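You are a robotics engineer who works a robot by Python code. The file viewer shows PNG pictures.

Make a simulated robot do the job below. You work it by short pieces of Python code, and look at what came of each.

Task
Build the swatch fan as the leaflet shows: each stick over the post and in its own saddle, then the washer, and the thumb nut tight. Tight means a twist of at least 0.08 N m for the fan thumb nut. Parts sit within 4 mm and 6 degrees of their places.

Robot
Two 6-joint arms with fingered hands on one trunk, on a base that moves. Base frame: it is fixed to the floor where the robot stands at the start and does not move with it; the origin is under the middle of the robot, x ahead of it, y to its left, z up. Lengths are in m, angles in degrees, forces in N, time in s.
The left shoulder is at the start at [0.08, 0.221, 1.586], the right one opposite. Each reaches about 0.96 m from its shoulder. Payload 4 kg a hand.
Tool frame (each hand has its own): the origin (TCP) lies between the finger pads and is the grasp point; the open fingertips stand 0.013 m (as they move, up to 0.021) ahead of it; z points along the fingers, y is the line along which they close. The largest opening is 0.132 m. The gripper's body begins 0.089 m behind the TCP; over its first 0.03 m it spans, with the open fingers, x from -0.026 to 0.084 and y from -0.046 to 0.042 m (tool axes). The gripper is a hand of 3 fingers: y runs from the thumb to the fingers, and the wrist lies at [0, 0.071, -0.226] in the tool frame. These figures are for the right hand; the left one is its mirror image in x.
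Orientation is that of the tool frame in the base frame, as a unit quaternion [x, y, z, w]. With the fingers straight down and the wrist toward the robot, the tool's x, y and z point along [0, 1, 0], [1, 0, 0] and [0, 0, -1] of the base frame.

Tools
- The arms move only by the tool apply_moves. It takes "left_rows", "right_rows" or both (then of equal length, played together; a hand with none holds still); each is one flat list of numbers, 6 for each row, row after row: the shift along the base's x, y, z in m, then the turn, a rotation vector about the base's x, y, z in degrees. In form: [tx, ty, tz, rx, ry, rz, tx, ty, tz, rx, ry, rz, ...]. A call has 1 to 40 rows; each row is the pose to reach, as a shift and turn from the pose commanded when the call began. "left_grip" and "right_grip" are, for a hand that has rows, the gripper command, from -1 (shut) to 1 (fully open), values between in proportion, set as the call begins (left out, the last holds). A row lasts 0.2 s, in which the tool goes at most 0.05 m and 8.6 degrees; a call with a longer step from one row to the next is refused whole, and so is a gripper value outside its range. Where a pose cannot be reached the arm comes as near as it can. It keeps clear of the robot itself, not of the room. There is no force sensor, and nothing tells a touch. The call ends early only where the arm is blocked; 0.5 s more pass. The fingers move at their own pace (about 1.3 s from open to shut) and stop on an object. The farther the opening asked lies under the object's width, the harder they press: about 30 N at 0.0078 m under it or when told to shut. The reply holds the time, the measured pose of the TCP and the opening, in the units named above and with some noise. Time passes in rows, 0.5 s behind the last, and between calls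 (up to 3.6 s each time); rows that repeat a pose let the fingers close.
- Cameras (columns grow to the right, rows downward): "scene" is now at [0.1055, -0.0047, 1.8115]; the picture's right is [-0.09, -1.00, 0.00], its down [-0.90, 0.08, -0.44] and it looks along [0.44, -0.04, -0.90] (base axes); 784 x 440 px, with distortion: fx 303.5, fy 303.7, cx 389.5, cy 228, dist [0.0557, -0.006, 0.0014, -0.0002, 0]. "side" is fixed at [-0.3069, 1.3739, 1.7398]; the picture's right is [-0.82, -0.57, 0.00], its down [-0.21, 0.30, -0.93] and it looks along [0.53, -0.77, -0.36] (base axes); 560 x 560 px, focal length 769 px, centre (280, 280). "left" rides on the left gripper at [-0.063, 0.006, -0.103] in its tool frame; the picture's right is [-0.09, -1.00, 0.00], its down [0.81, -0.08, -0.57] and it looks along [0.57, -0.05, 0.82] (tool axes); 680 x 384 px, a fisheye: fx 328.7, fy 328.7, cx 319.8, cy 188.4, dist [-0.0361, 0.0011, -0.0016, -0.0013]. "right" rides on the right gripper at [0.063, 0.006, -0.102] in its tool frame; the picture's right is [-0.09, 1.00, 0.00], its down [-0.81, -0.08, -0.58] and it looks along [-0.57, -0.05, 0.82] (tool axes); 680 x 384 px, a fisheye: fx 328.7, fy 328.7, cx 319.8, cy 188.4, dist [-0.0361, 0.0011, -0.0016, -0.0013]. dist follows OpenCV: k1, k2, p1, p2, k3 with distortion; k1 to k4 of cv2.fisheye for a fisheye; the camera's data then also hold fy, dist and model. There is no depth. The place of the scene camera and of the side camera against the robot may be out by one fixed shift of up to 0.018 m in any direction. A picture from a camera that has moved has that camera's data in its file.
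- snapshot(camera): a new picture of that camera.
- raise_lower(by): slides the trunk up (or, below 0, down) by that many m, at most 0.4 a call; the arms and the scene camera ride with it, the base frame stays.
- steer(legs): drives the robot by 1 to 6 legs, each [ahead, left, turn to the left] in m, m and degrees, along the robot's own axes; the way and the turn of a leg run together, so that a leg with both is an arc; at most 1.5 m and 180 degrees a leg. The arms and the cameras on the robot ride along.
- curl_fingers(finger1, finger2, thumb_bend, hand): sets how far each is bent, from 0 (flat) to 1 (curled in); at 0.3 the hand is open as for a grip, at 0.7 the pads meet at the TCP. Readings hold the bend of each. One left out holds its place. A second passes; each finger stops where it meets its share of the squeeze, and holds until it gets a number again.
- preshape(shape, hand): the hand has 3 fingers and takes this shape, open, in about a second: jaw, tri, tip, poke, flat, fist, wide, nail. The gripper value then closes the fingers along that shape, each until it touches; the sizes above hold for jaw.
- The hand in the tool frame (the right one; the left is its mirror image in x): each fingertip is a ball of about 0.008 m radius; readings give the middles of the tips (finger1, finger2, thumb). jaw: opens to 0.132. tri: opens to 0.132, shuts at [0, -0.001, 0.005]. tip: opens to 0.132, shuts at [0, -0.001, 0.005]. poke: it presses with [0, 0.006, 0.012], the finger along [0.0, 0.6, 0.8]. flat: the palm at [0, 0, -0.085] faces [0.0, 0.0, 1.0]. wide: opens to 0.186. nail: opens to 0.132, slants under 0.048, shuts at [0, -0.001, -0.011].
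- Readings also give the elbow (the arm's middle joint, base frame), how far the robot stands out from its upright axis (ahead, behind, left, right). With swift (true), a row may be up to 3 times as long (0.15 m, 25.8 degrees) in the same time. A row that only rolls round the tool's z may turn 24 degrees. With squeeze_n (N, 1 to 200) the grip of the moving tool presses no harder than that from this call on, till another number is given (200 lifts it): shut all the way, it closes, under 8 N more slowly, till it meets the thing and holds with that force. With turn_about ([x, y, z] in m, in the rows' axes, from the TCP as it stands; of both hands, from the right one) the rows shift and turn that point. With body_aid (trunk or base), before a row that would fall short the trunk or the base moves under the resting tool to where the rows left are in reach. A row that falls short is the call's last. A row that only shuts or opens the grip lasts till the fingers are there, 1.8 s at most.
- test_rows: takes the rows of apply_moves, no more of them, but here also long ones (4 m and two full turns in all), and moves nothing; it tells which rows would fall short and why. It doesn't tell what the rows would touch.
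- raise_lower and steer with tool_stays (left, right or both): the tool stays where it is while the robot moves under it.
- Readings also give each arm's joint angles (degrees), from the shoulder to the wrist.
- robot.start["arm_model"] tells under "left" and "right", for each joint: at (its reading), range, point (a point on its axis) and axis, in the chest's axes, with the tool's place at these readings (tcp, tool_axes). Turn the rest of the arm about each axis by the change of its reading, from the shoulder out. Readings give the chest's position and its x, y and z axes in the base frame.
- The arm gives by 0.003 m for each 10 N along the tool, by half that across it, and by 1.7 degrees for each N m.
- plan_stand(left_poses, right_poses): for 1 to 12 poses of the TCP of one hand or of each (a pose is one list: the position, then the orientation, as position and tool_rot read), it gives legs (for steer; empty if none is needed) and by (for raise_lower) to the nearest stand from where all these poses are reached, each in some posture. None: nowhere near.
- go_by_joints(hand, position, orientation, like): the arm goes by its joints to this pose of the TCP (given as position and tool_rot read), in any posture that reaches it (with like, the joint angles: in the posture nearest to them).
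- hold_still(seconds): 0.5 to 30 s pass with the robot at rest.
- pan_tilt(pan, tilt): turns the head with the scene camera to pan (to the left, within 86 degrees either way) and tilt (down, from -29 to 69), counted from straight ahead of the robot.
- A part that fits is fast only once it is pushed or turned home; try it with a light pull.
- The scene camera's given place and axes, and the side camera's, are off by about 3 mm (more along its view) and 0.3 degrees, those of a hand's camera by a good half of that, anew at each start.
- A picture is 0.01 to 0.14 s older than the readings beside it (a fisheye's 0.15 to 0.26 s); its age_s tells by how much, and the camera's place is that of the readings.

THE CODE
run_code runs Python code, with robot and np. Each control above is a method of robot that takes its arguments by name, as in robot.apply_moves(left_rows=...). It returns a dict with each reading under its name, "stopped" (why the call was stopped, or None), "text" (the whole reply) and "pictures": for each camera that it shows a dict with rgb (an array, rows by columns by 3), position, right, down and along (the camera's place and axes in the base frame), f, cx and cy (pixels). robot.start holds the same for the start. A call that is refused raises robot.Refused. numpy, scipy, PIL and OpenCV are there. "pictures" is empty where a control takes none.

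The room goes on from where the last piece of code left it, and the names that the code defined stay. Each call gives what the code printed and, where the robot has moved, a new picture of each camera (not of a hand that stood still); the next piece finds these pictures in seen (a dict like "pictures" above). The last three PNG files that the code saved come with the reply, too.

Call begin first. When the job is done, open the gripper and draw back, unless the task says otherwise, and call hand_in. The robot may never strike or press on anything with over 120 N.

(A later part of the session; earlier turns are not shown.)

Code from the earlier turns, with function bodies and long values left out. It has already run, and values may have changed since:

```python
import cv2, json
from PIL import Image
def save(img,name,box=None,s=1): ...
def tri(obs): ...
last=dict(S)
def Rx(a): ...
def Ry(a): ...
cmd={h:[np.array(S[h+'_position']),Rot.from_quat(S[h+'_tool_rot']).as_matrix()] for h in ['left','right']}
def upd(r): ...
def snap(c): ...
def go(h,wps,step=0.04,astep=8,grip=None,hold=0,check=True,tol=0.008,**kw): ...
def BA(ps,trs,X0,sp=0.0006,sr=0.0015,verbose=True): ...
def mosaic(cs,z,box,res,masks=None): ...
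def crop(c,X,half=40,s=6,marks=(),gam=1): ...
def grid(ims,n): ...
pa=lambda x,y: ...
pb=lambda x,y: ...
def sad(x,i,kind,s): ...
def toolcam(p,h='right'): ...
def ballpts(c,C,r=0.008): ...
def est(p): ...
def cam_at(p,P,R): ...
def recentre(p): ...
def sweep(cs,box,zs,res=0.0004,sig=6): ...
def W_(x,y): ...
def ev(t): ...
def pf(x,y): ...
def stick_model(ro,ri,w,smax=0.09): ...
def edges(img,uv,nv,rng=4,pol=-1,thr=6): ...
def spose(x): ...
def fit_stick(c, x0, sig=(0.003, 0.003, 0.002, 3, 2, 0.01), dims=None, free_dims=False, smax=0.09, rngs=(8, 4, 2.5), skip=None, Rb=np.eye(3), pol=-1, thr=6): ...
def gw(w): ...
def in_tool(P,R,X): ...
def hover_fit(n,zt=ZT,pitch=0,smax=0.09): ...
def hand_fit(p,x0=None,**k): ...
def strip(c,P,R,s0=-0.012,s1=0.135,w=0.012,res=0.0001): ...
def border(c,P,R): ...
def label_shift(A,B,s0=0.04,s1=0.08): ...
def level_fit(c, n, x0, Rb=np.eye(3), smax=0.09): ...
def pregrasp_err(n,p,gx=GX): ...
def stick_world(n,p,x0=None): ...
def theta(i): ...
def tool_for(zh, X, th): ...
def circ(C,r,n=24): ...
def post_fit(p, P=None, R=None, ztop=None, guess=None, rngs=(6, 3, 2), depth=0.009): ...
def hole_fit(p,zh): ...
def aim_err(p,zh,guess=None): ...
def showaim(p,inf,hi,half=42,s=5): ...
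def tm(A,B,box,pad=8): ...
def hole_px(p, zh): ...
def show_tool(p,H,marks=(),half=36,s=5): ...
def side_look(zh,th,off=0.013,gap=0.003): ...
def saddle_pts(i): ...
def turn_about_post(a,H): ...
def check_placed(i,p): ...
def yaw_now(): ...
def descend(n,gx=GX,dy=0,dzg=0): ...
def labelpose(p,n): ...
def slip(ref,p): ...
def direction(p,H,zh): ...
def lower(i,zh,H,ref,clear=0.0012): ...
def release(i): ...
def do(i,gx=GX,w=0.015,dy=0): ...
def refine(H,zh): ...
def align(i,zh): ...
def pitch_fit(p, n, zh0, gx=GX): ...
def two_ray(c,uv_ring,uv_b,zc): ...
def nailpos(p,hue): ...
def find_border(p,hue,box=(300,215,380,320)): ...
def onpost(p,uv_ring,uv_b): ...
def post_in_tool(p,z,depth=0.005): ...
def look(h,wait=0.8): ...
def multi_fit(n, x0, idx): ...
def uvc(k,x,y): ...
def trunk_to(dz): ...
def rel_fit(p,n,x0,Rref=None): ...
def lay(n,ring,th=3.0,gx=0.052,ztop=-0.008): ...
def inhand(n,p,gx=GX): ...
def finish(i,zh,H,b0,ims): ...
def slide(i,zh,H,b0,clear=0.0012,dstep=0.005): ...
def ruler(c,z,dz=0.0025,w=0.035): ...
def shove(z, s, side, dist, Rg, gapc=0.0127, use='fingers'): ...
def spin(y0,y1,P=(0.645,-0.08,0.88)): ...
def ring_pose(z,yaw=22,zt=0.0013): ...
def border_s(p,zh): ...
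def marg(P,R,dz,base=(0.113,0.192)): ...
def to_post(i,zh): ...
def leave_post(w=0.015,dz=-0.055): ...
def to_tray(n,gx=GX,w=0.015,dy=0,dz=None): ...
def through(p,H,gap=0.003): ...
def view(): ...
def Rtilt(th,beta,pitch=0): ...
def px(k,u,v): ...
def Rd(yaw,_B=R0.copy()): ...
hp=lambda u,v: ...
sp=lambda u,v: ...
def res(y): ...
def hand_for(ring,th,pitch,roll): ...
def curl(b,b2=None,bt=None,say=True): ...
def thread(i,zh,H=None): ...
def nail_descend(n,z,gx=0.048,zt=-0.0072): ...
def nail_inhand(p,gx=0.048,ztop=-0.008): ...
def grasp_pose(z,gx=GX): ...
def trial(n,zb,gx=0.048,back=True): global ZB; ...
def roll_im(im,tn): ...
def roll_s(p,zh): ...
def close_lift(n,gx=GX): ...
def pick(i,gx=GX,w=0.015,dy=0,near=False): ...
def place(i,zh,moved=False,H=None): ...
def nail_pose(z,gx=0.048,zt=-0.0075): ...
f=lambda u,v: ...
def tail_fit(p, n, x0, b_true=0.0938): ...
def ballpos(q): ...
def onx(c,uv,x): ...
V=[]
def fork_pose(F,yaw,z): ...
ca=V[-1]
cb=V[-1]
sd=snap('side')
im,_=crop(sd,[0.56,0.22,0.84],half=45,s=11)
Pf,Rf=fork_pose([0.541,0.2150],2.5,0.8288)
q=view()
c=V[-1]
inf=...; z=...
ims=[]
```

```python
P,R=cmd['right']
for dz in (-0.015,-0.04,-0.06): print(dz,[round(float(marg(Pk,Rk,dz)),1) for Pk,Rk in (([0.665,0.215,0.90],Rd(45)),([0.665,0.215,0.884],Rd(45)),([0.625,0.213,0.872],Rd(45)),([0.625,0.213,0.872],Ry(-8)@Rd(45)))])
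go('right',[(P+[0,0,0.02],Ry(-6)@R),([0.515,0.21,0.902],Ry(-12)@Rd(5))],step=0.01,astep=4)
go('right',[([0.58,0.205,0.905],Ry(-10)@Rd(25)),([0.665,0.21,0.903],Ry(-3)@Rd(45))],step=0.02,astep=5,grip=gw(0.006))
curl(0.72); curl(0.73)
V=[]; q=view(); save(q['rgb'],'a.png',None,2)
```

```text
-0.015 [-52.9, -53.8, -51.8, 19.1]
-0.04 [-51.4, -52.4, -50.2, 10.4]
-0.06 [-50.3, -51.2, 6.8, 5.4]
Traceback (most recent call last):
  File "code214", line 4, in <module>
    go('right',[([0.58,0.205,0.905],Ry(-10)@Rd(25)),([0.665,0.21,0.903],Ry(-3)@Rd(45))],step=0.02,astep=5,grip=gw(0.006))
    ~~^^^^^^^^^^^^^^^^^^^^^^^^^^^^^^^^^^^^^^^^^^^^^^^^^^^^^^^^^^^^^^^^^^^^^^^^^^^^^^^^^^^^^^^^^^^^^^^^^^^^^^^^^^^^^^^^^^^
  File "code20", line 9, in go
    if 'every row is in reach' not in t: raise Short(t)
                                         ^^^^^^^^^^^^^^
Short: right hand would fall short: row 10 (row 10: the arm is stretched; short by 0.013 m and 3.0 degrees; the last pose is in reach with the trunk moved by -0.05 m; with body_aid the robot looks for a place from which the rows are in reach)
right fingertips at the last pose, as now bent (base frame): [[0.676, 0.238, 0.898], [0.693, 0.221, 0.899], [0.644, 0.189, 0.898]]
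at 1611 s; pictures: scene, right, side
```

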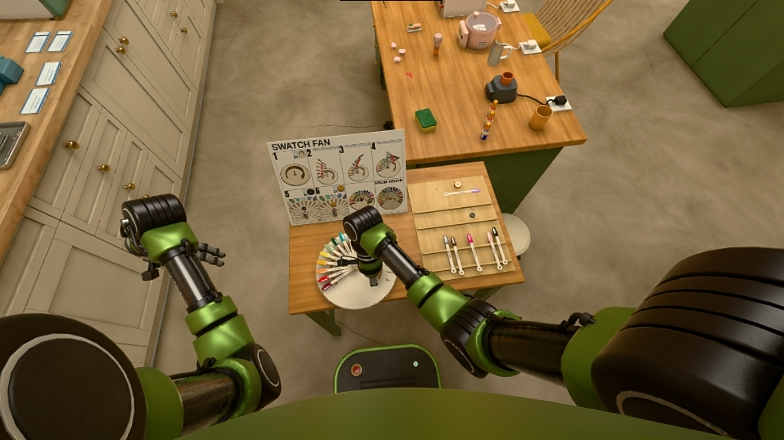

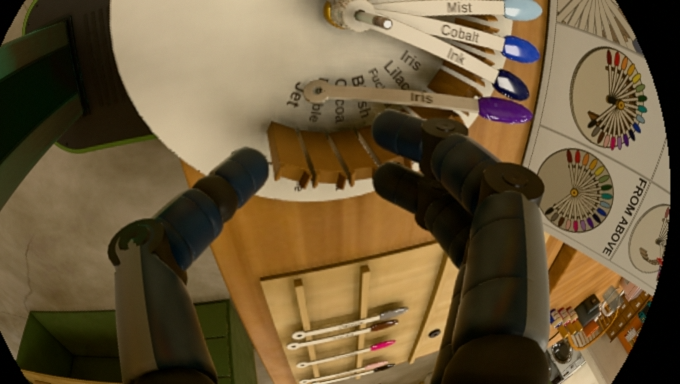

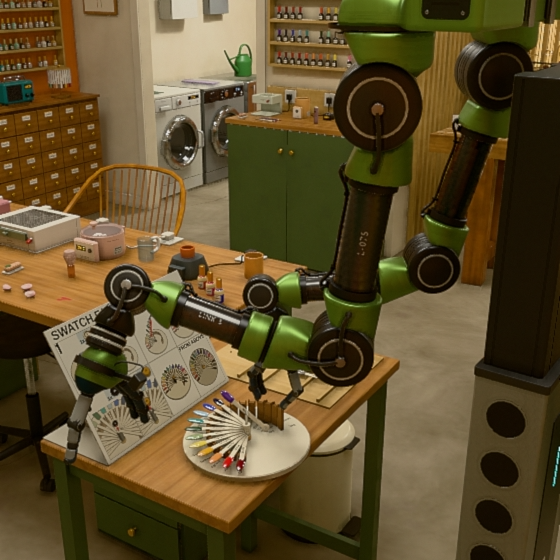

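```python
Rp=Ry(-16)@Rd(45)
for dz in (-0.015,-0.03,-0.04,-0.05): print(dz,[round(float(marg(Pk,Rk,dz)),1) for Pk,Rk in (([0.58,0.205,0.905],Ry(-16)@Rd(25)),([0.665,0.215,0.90],Rp),([0.665,0.215,0.884],Rp),([0.625,0.213,0.872],Rp))])
go('right',[([0.58,0.205,0.908],Ry(-16)@Rd(25))],step=0.02,astep=5,grip=gw(0.006))
trunk_to(-0.04)
go('right',[([0.668,0.21,0.903],Rp)],step=0.02,astep=5)
curl(0.72); curl(0.73)
V=[]; q=view(); save(q['rgb'],'a.png',None,2)
```

```text
-0.015 [5.9, 17.5, 22.9, 17.7]
-0.03 [3.1, 13.5, 17.8, 14.0]
-0.04 [1.3, 11.2, 15.0, 11.8]
-0.05 [-0.5, 9.0, 12.6, 9.7]
trunk -0.04 [-1.1 -1.  -0.2]
  curl 0.72 0.0013 [[12.4, 5.6, 2.8], [-12.2, 5.7, 4.4], [0.2, -7.3, 2.1]]
  curl 0.73 0.0001 [[12.3, 3.9, 2.9], [-11.9, 3.2, 2.0], [-0.3, -6.4, 3.2]]
post [542.1 259.7] 0 [0.669  0.2119 0.9018]
at 1620 s; pictures: scene, right, left, side, a.png
```

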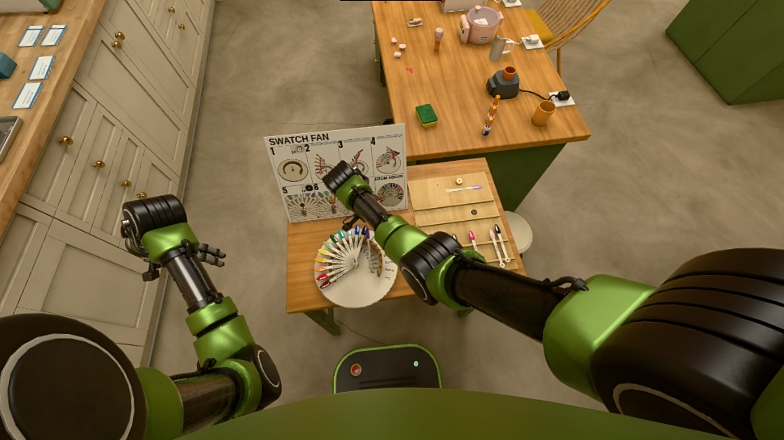

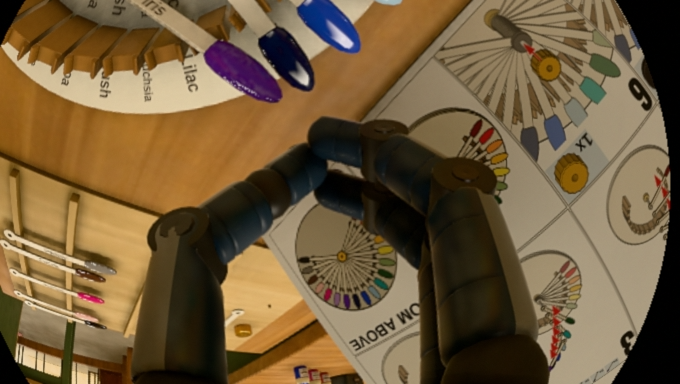

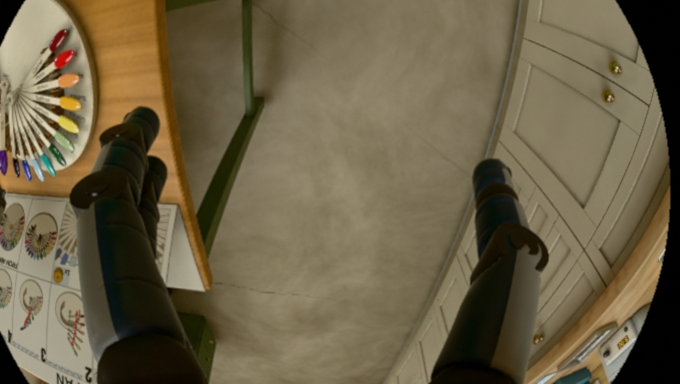

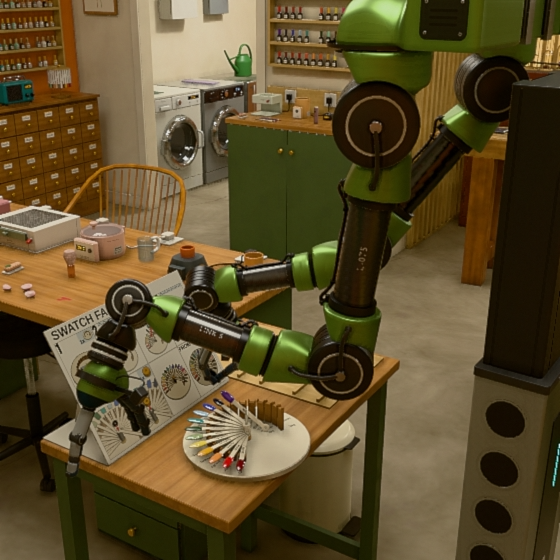

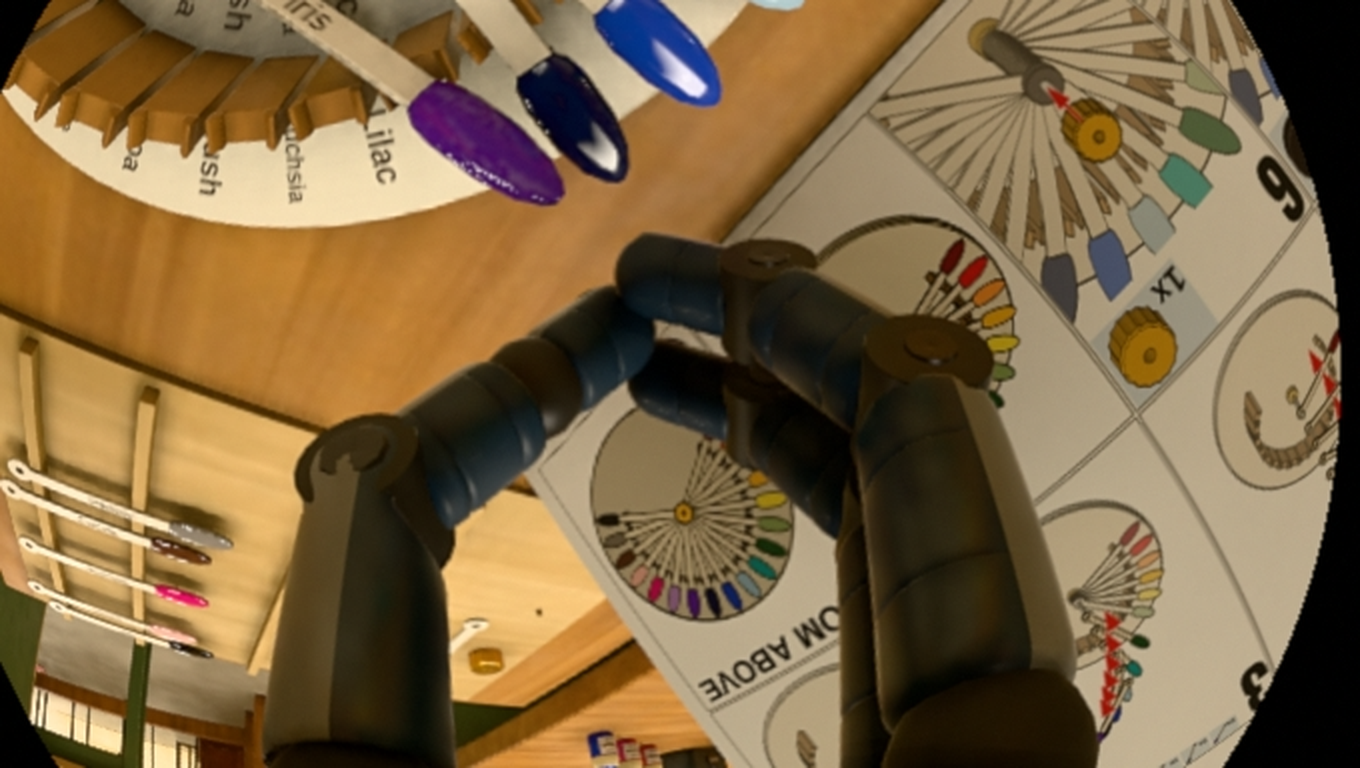

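```python
def purple_axis(q,roi=None):
    im=q['rgb'].astype(float); r,g,b=im[...,0],im[...,1],im[...,2]
    m=((r>1.5*g+8)&(b>1.6*g+8)&(r>0.55*b)&(b>0.8*r)).astype(np.uint8); m=cv2.morphologyEx(m,cv2.MORPH_CLOSE,np.ones((5,5),np.uint8))
    n,lab,st,ce=cv2.connectedComponentsWithStats(m); k=1+st[1:,4].argmax(); ys,xs=np.nonzero(lab==k); X=np.c_[xs,ys].astype(float); C=X.mean(0)
    u=np.linalg.svd(X-C,full_matrices=False)[2][0]; u*=np.sign(u[0]+0.3*u[1]); t=(X-C)@u
    a=X[t>t.max()-1.5].mean(0)+u*1.0; b_=X[t<t.min()+3].mean(0)-u*1.5; return a,b_,C,len(X)
go('right',[([0.668,0.245,0.903],Rp)],step=0.012); q2=view()
go('right',[([0.668,0.212,0.903],Rp),([0.670,0.212,0.886],Rp)],step=0.012); q3=view()
A=[purple_axis(c['p']) for c in V]; print(A)
for k,nm in ((0,'tip'),(1,'border'),(2,'mid')):
    X,r=tri([(c,a[k]) for c,a in zip(V,A)]); print(nm,(X*1000).round(1),r)
    if k==0: TIP=X
save(np.vstack([q['rgb'][0:200,120:480] for q in (q2,q3)]),'a.png',None,3)
```

```text
post [542.1 259.7] 0 [0.6685 0.2462 0.9029]
post [542.1 259.7] 0 [0.6703 0.2128 0.8863]
[(array([279.5647,  97.8298]), array([207.5529,  49.2802]), array([242.0873,  71.3475]), 2325), (array([232.2614, 156.318 ]), array([170.4564, 109.5649]), array([199.452 , 130.9945]), 2002), (array([276.898 , 119.5799]), array([195.4598,  64.8802]), array([234.518,  89.586]), 3029)]
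tip [646.5 219.  881.7] [array([-1.6, -0.1]), array([0.3, 0.4]), array([ 1.4, -0.5])]
border [614.7 214.3 861.1] [array([-1.9,  0.4]), array([-0.1,  0.5]), array([ 2.3, -1.1])]
mid [630.5 216.9 871.3] [array([-1.9, -0.1]), array([0.5, 0.7]), array([ 1.5, -0.9])]
at 1624 s; pictures: scene, right, side, a.png
```

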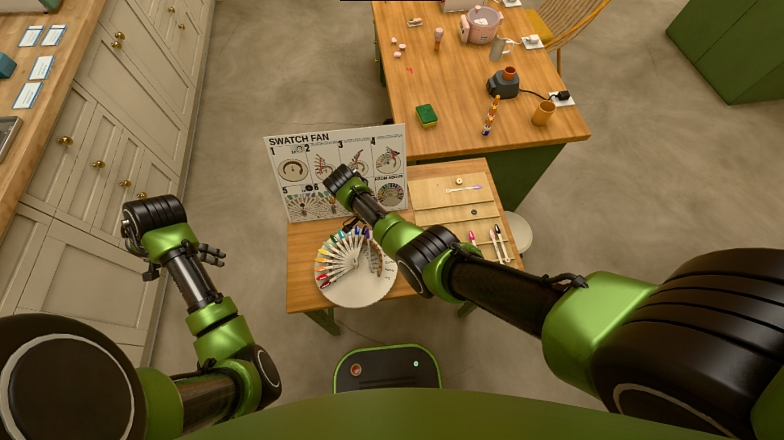

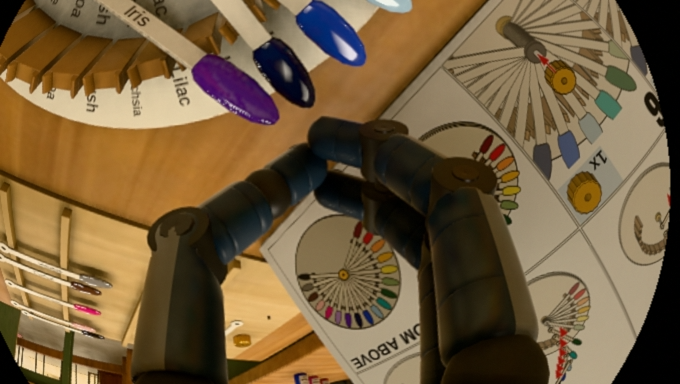

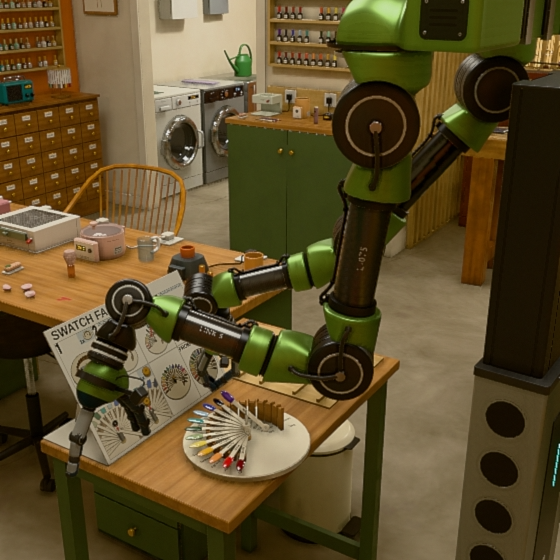

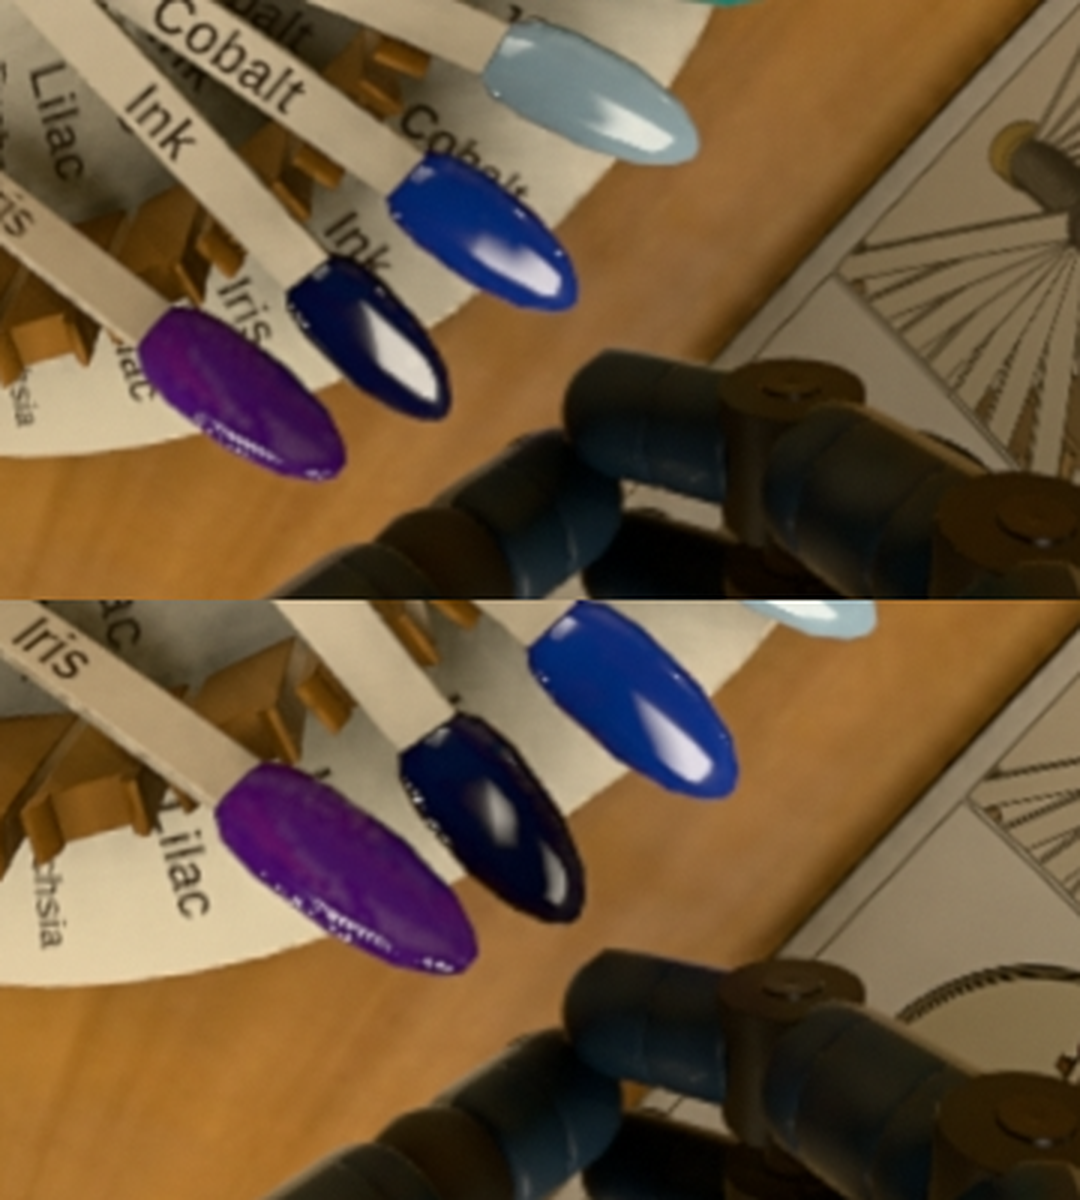

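```python
recentre(q3); NT=np.array([0.0061,-0.001,0.0029])
def notch(X): return np.array(X)-Rp@NT,Rp
go('right',[notch([0.658,0.218,0.8835]),notch([0.652,0.218,0.881])],step=0.003); q0=view()
go('right',[notch([0.643,0.2178,0.8765])],step=0.0015); q1=view()
save(np.vstack([q['rgb'][0:200,60:420] for q in (q0,q1)]),'a.png',None,3)
sd=snap('side'); im,_=crop(sd,[0.57,0.22,0.85],half=45,s=11); Image.fromarray(im).save('b.png')
```

```text
post [542.1 259.7] 0 [0.656  0.2141 0.8847]
post [542.1 259.7] 0 [0.6469 0.2142 0.8803]
at 1630 s; pictures: scene, right, side, a.png, b.png
```

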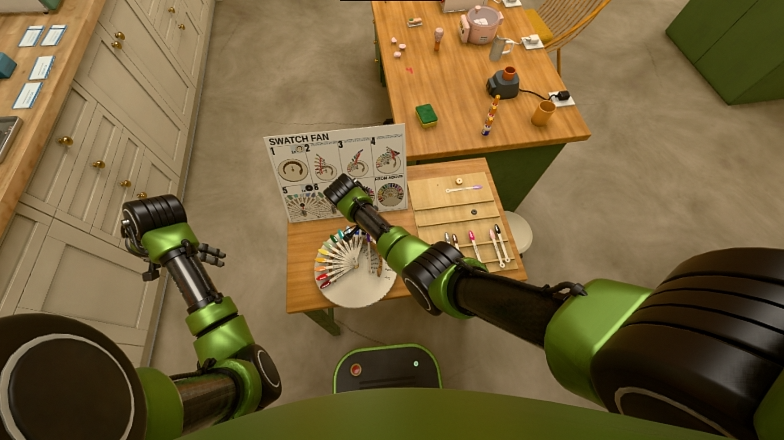

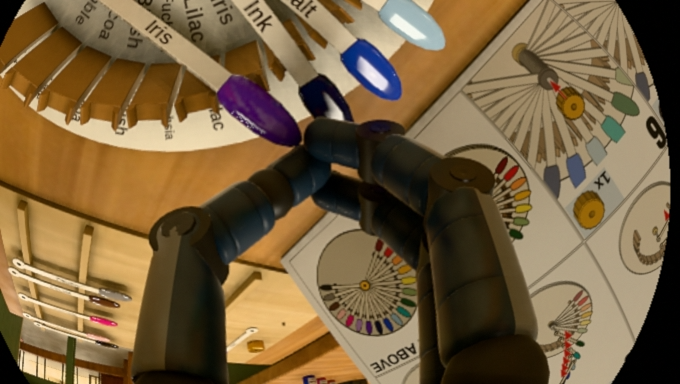

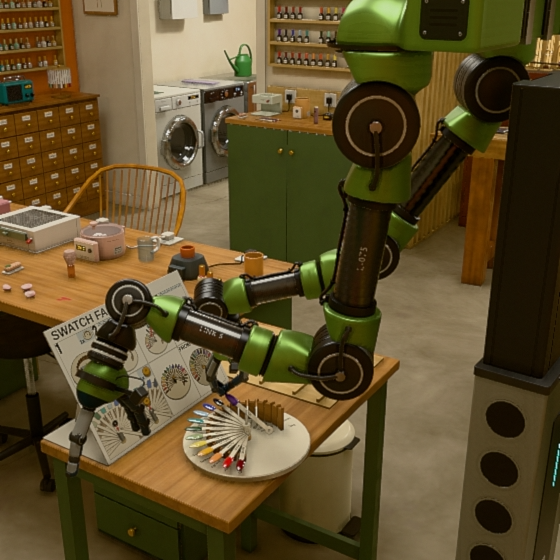

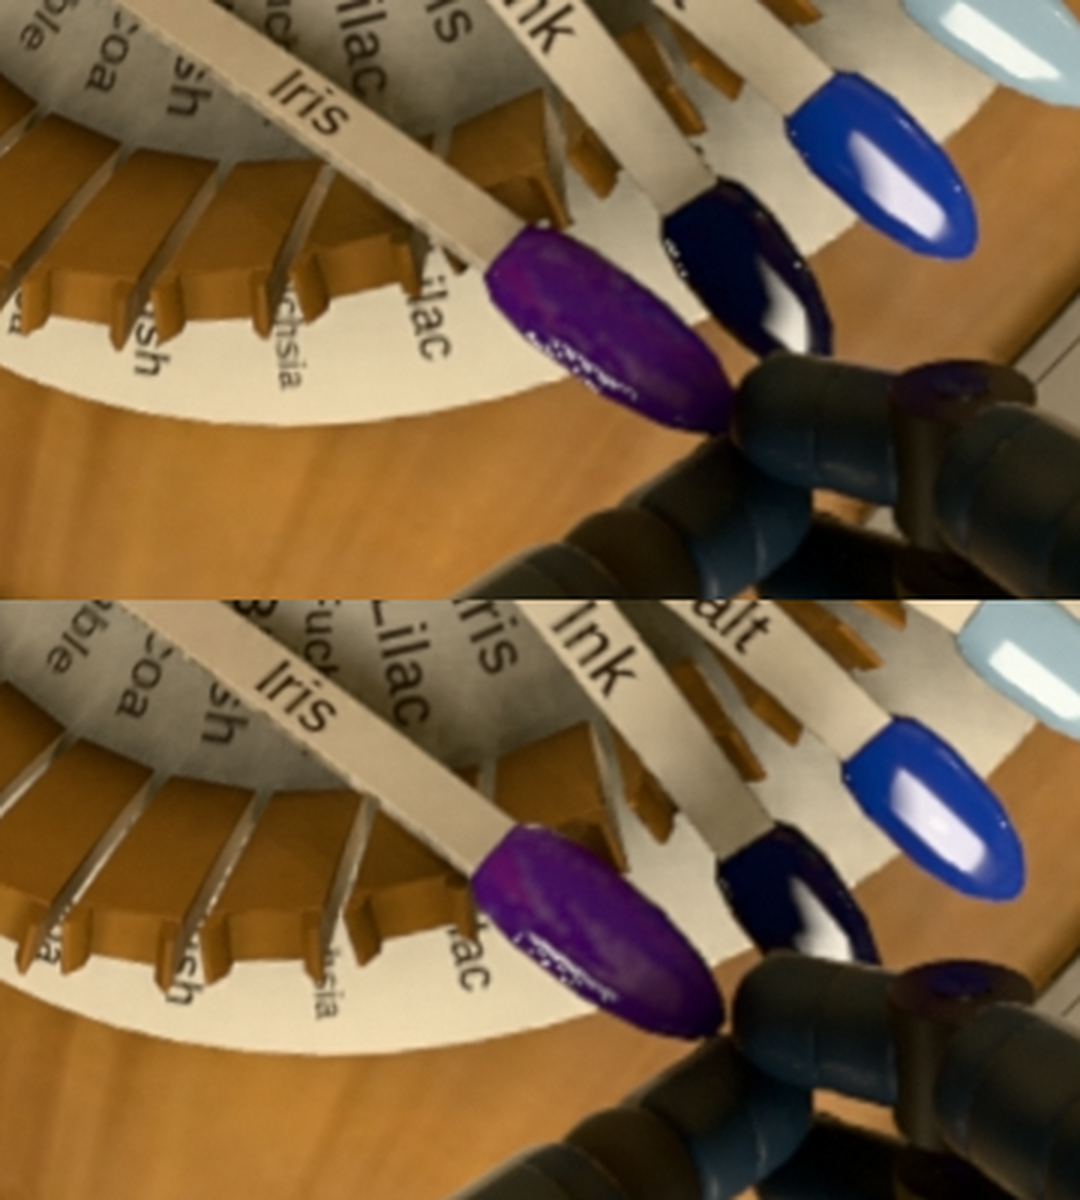

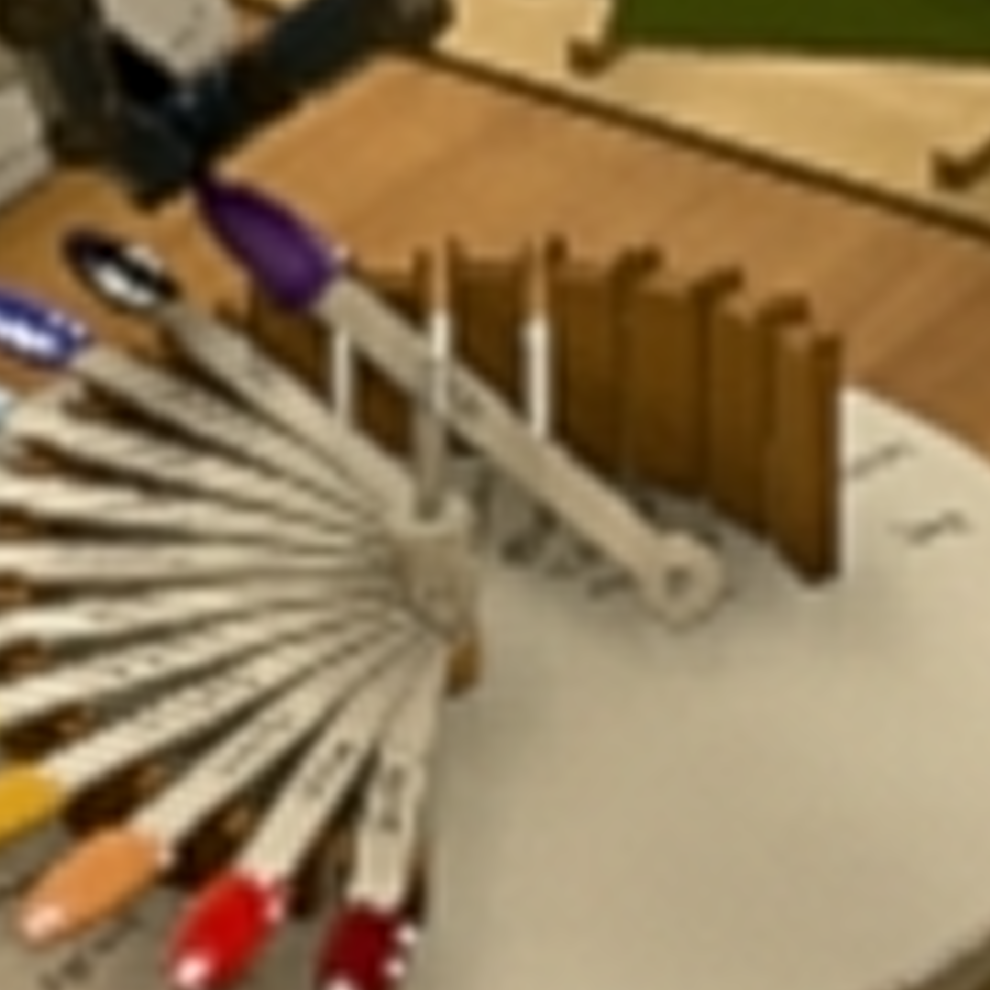

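```python
go('right',[notch([0.634,0.2178,0.872])],step=0.0015); q0=view()
go('right',[notch([0.626,0.2178,0.8692])],step=0.0015); q1=view()
save(np.vstack([q['rgb'][0:200,60:420] for q in (q0,q1)]),'a.png',None,3)
sd=snap('side'); im,_=crop(sd,[0.56,0.22,0.85],half=45,s=11); Image.fromarray(im).save('b.png')
```

```text
post [542.1 259.7] 0 [0.6392 0.2128 0.8759]
post [542.1 259.7] 0 [0.6302 0.2135 0.8727]
at 1635 s; pictures: scene, right, side, a.png, b.png
```

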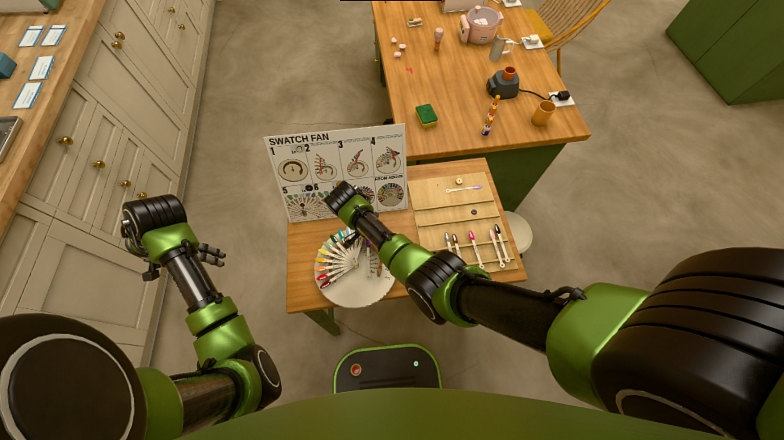

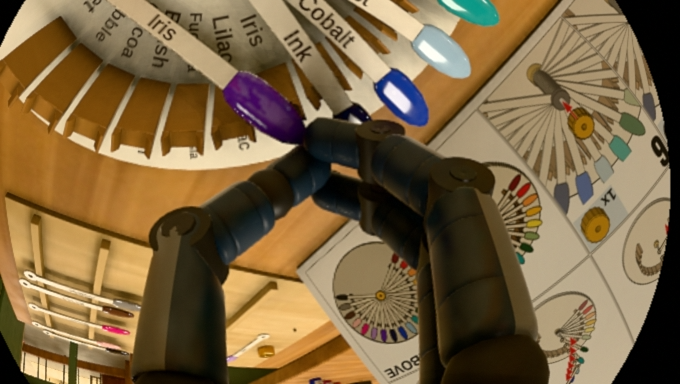

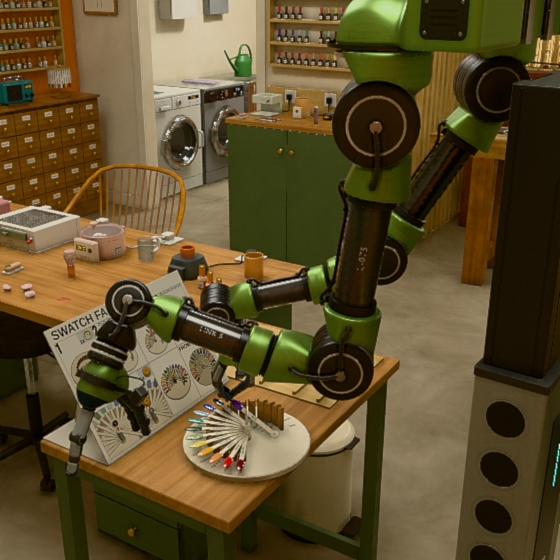

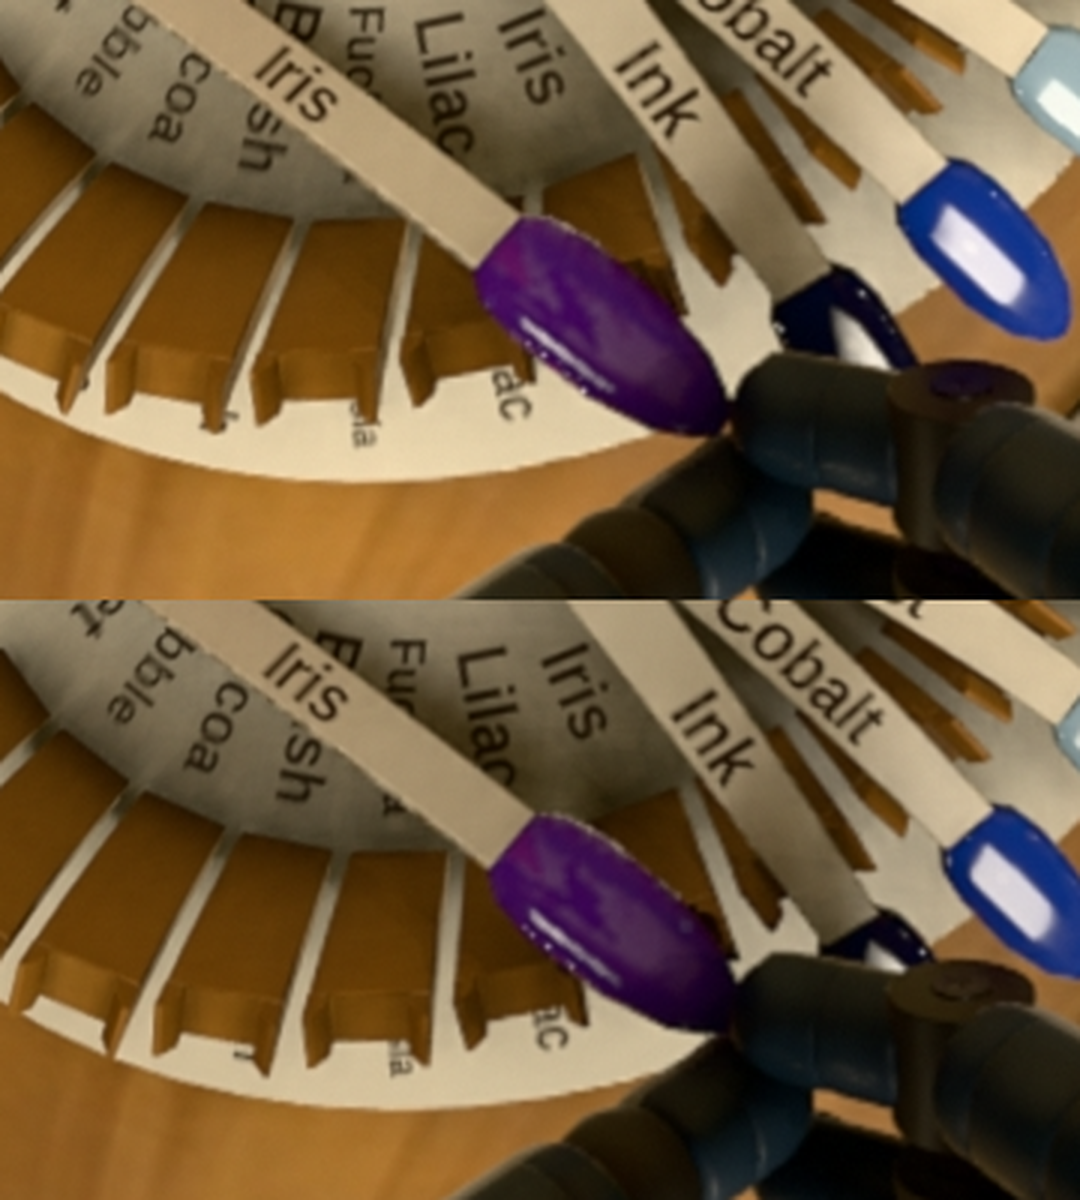

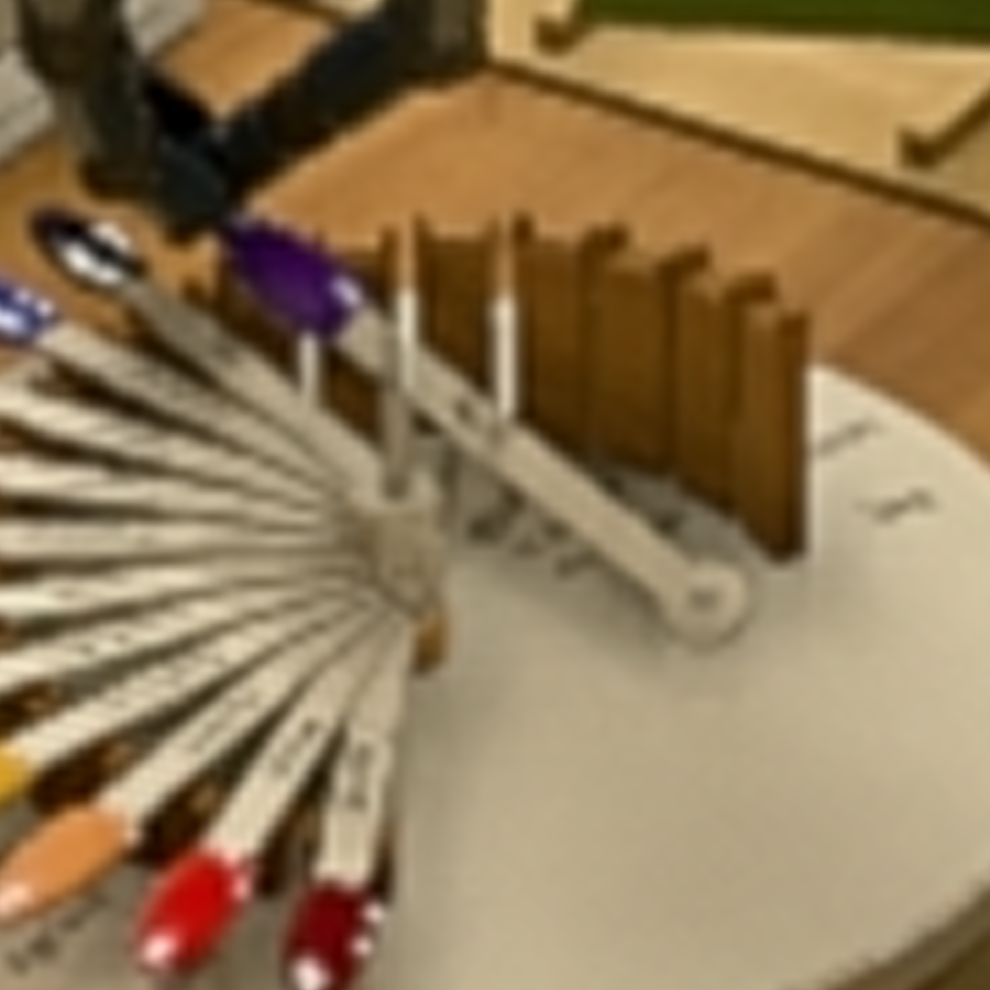

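```python
recentre(q1)
go('right',[notch([0.619,0.2192,0.8677])],step=0.0012); q0=view()
go('right',[notch([0.612,0.2205,0.8670])],step=0.0012); q1=view()
save(np.vstack([q['rgb'][0:200,60:420] for q in (q0,q1)]),'a.png',None,3)
sd=snap('side'); im,_=crop(sd,[0.55,0.22,0.84],half=45,s=11); Image.fromarray(im).save('b.png')
```

```text
post [542.1 259.7] 0 [0.6225 0.2155 0.8721]
post [542.1 259.7] 0 [0.6162 0.2171 0.8729]
at 1640 s; pictures: scene, right, side, a.png, b.png
```

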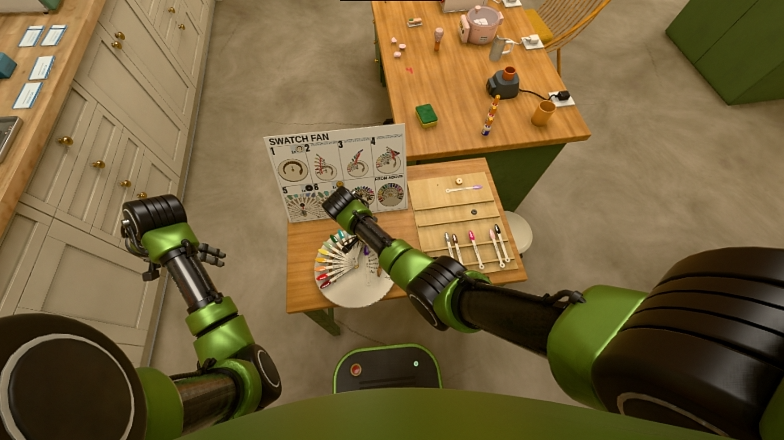

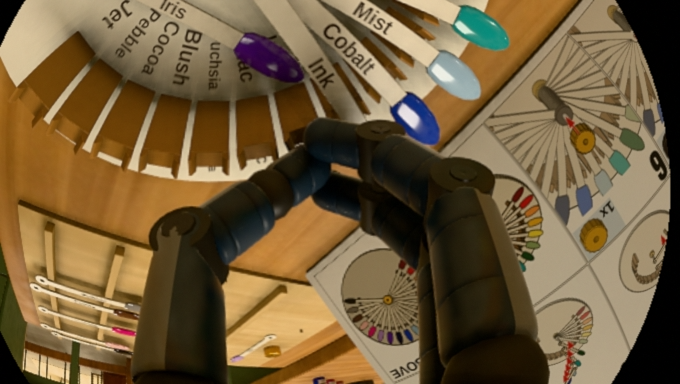

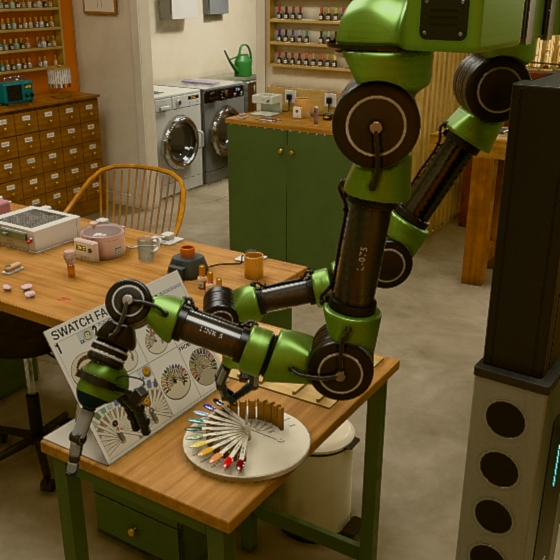

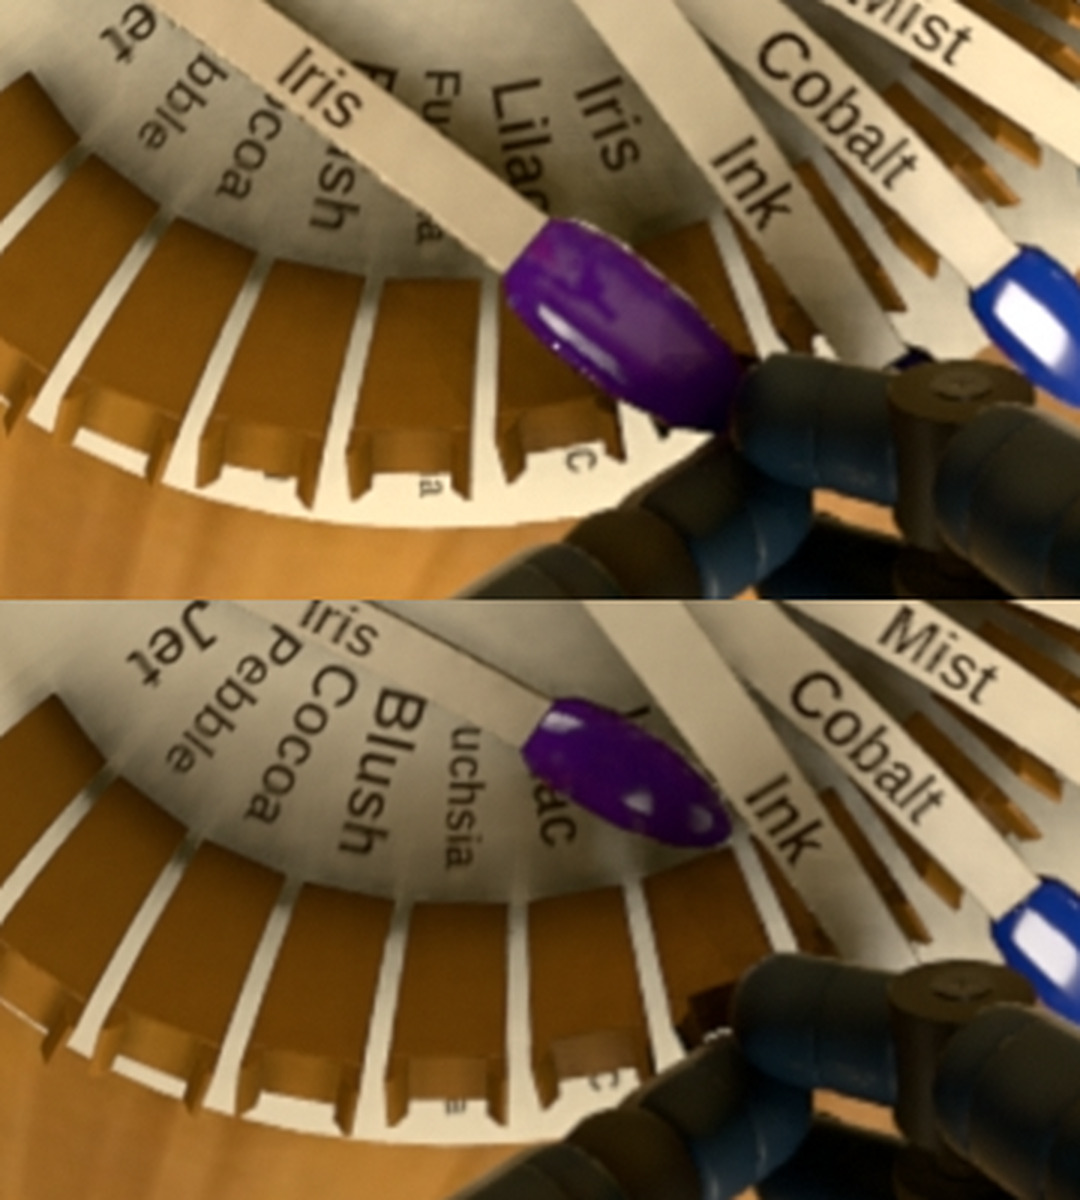

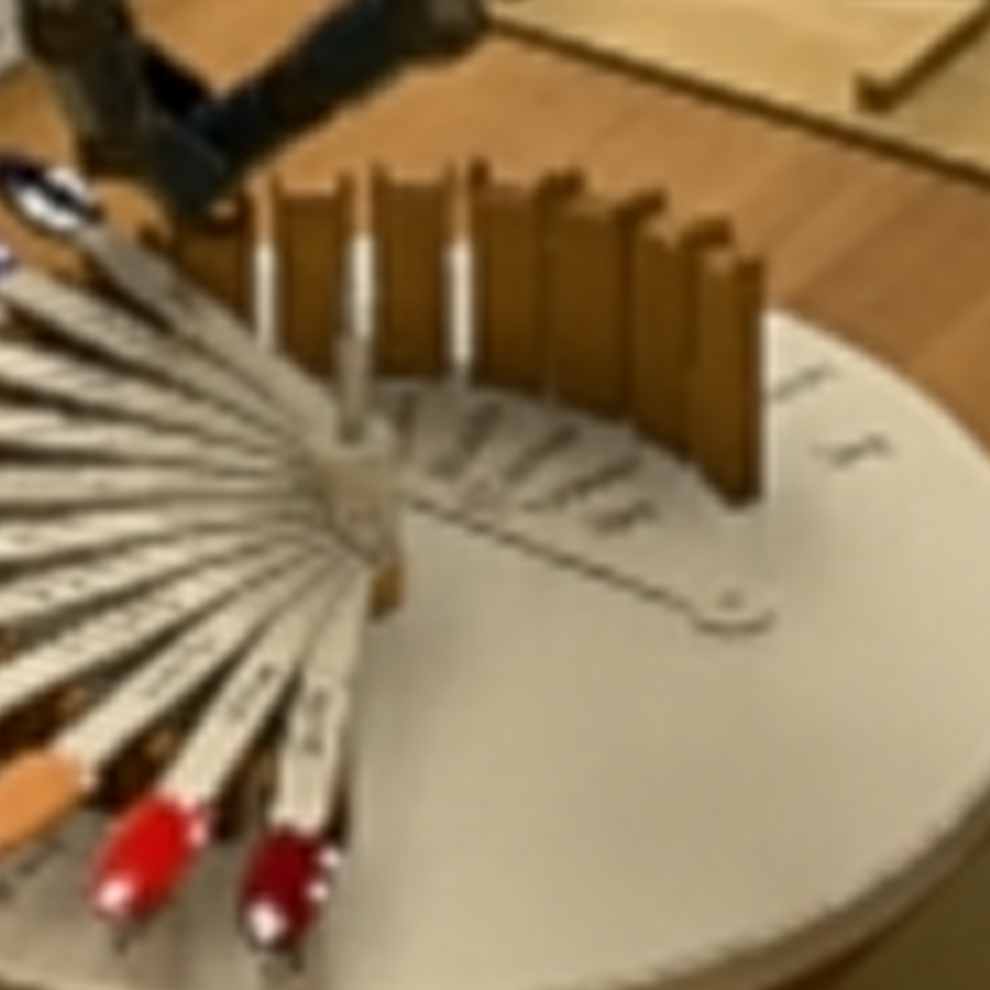

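```python
P,R=cmd['right']; go('right',[(P+[0,0,0.012],R),(P+[-0.005,-0.005,0.03],R)],step=0.006)
trunk_to(-0.015)
go('right',[([0.56,0.205,0.902],Ry(-16)@Rd(20)),([0.475,0.215,0.895],Ry(-12)@Rd(2))],step=0.02,astep=5,grip=gw(0.04))
go('right',[([0.46,0.218,0.865],Rd(2))],step=0.01,astep=4)
V=[]; q=view(); c=V[-1]; save(q['rgb'],'a.png',None,2)
print(last['right_fingertips'])
```

```text
trunk -0.015 [0.2 0.4 0.7]
post [541.9 262.6] 21 [0.4587 0.2178 0.8654]
[[0.0121, 0.0275, 0.0055], [-0.0122, 0.0276, 0.0058], [0.0002, -0.0293, 0.0053]]
at 1649 s; pictures: scene, right, left, side, a.png
```

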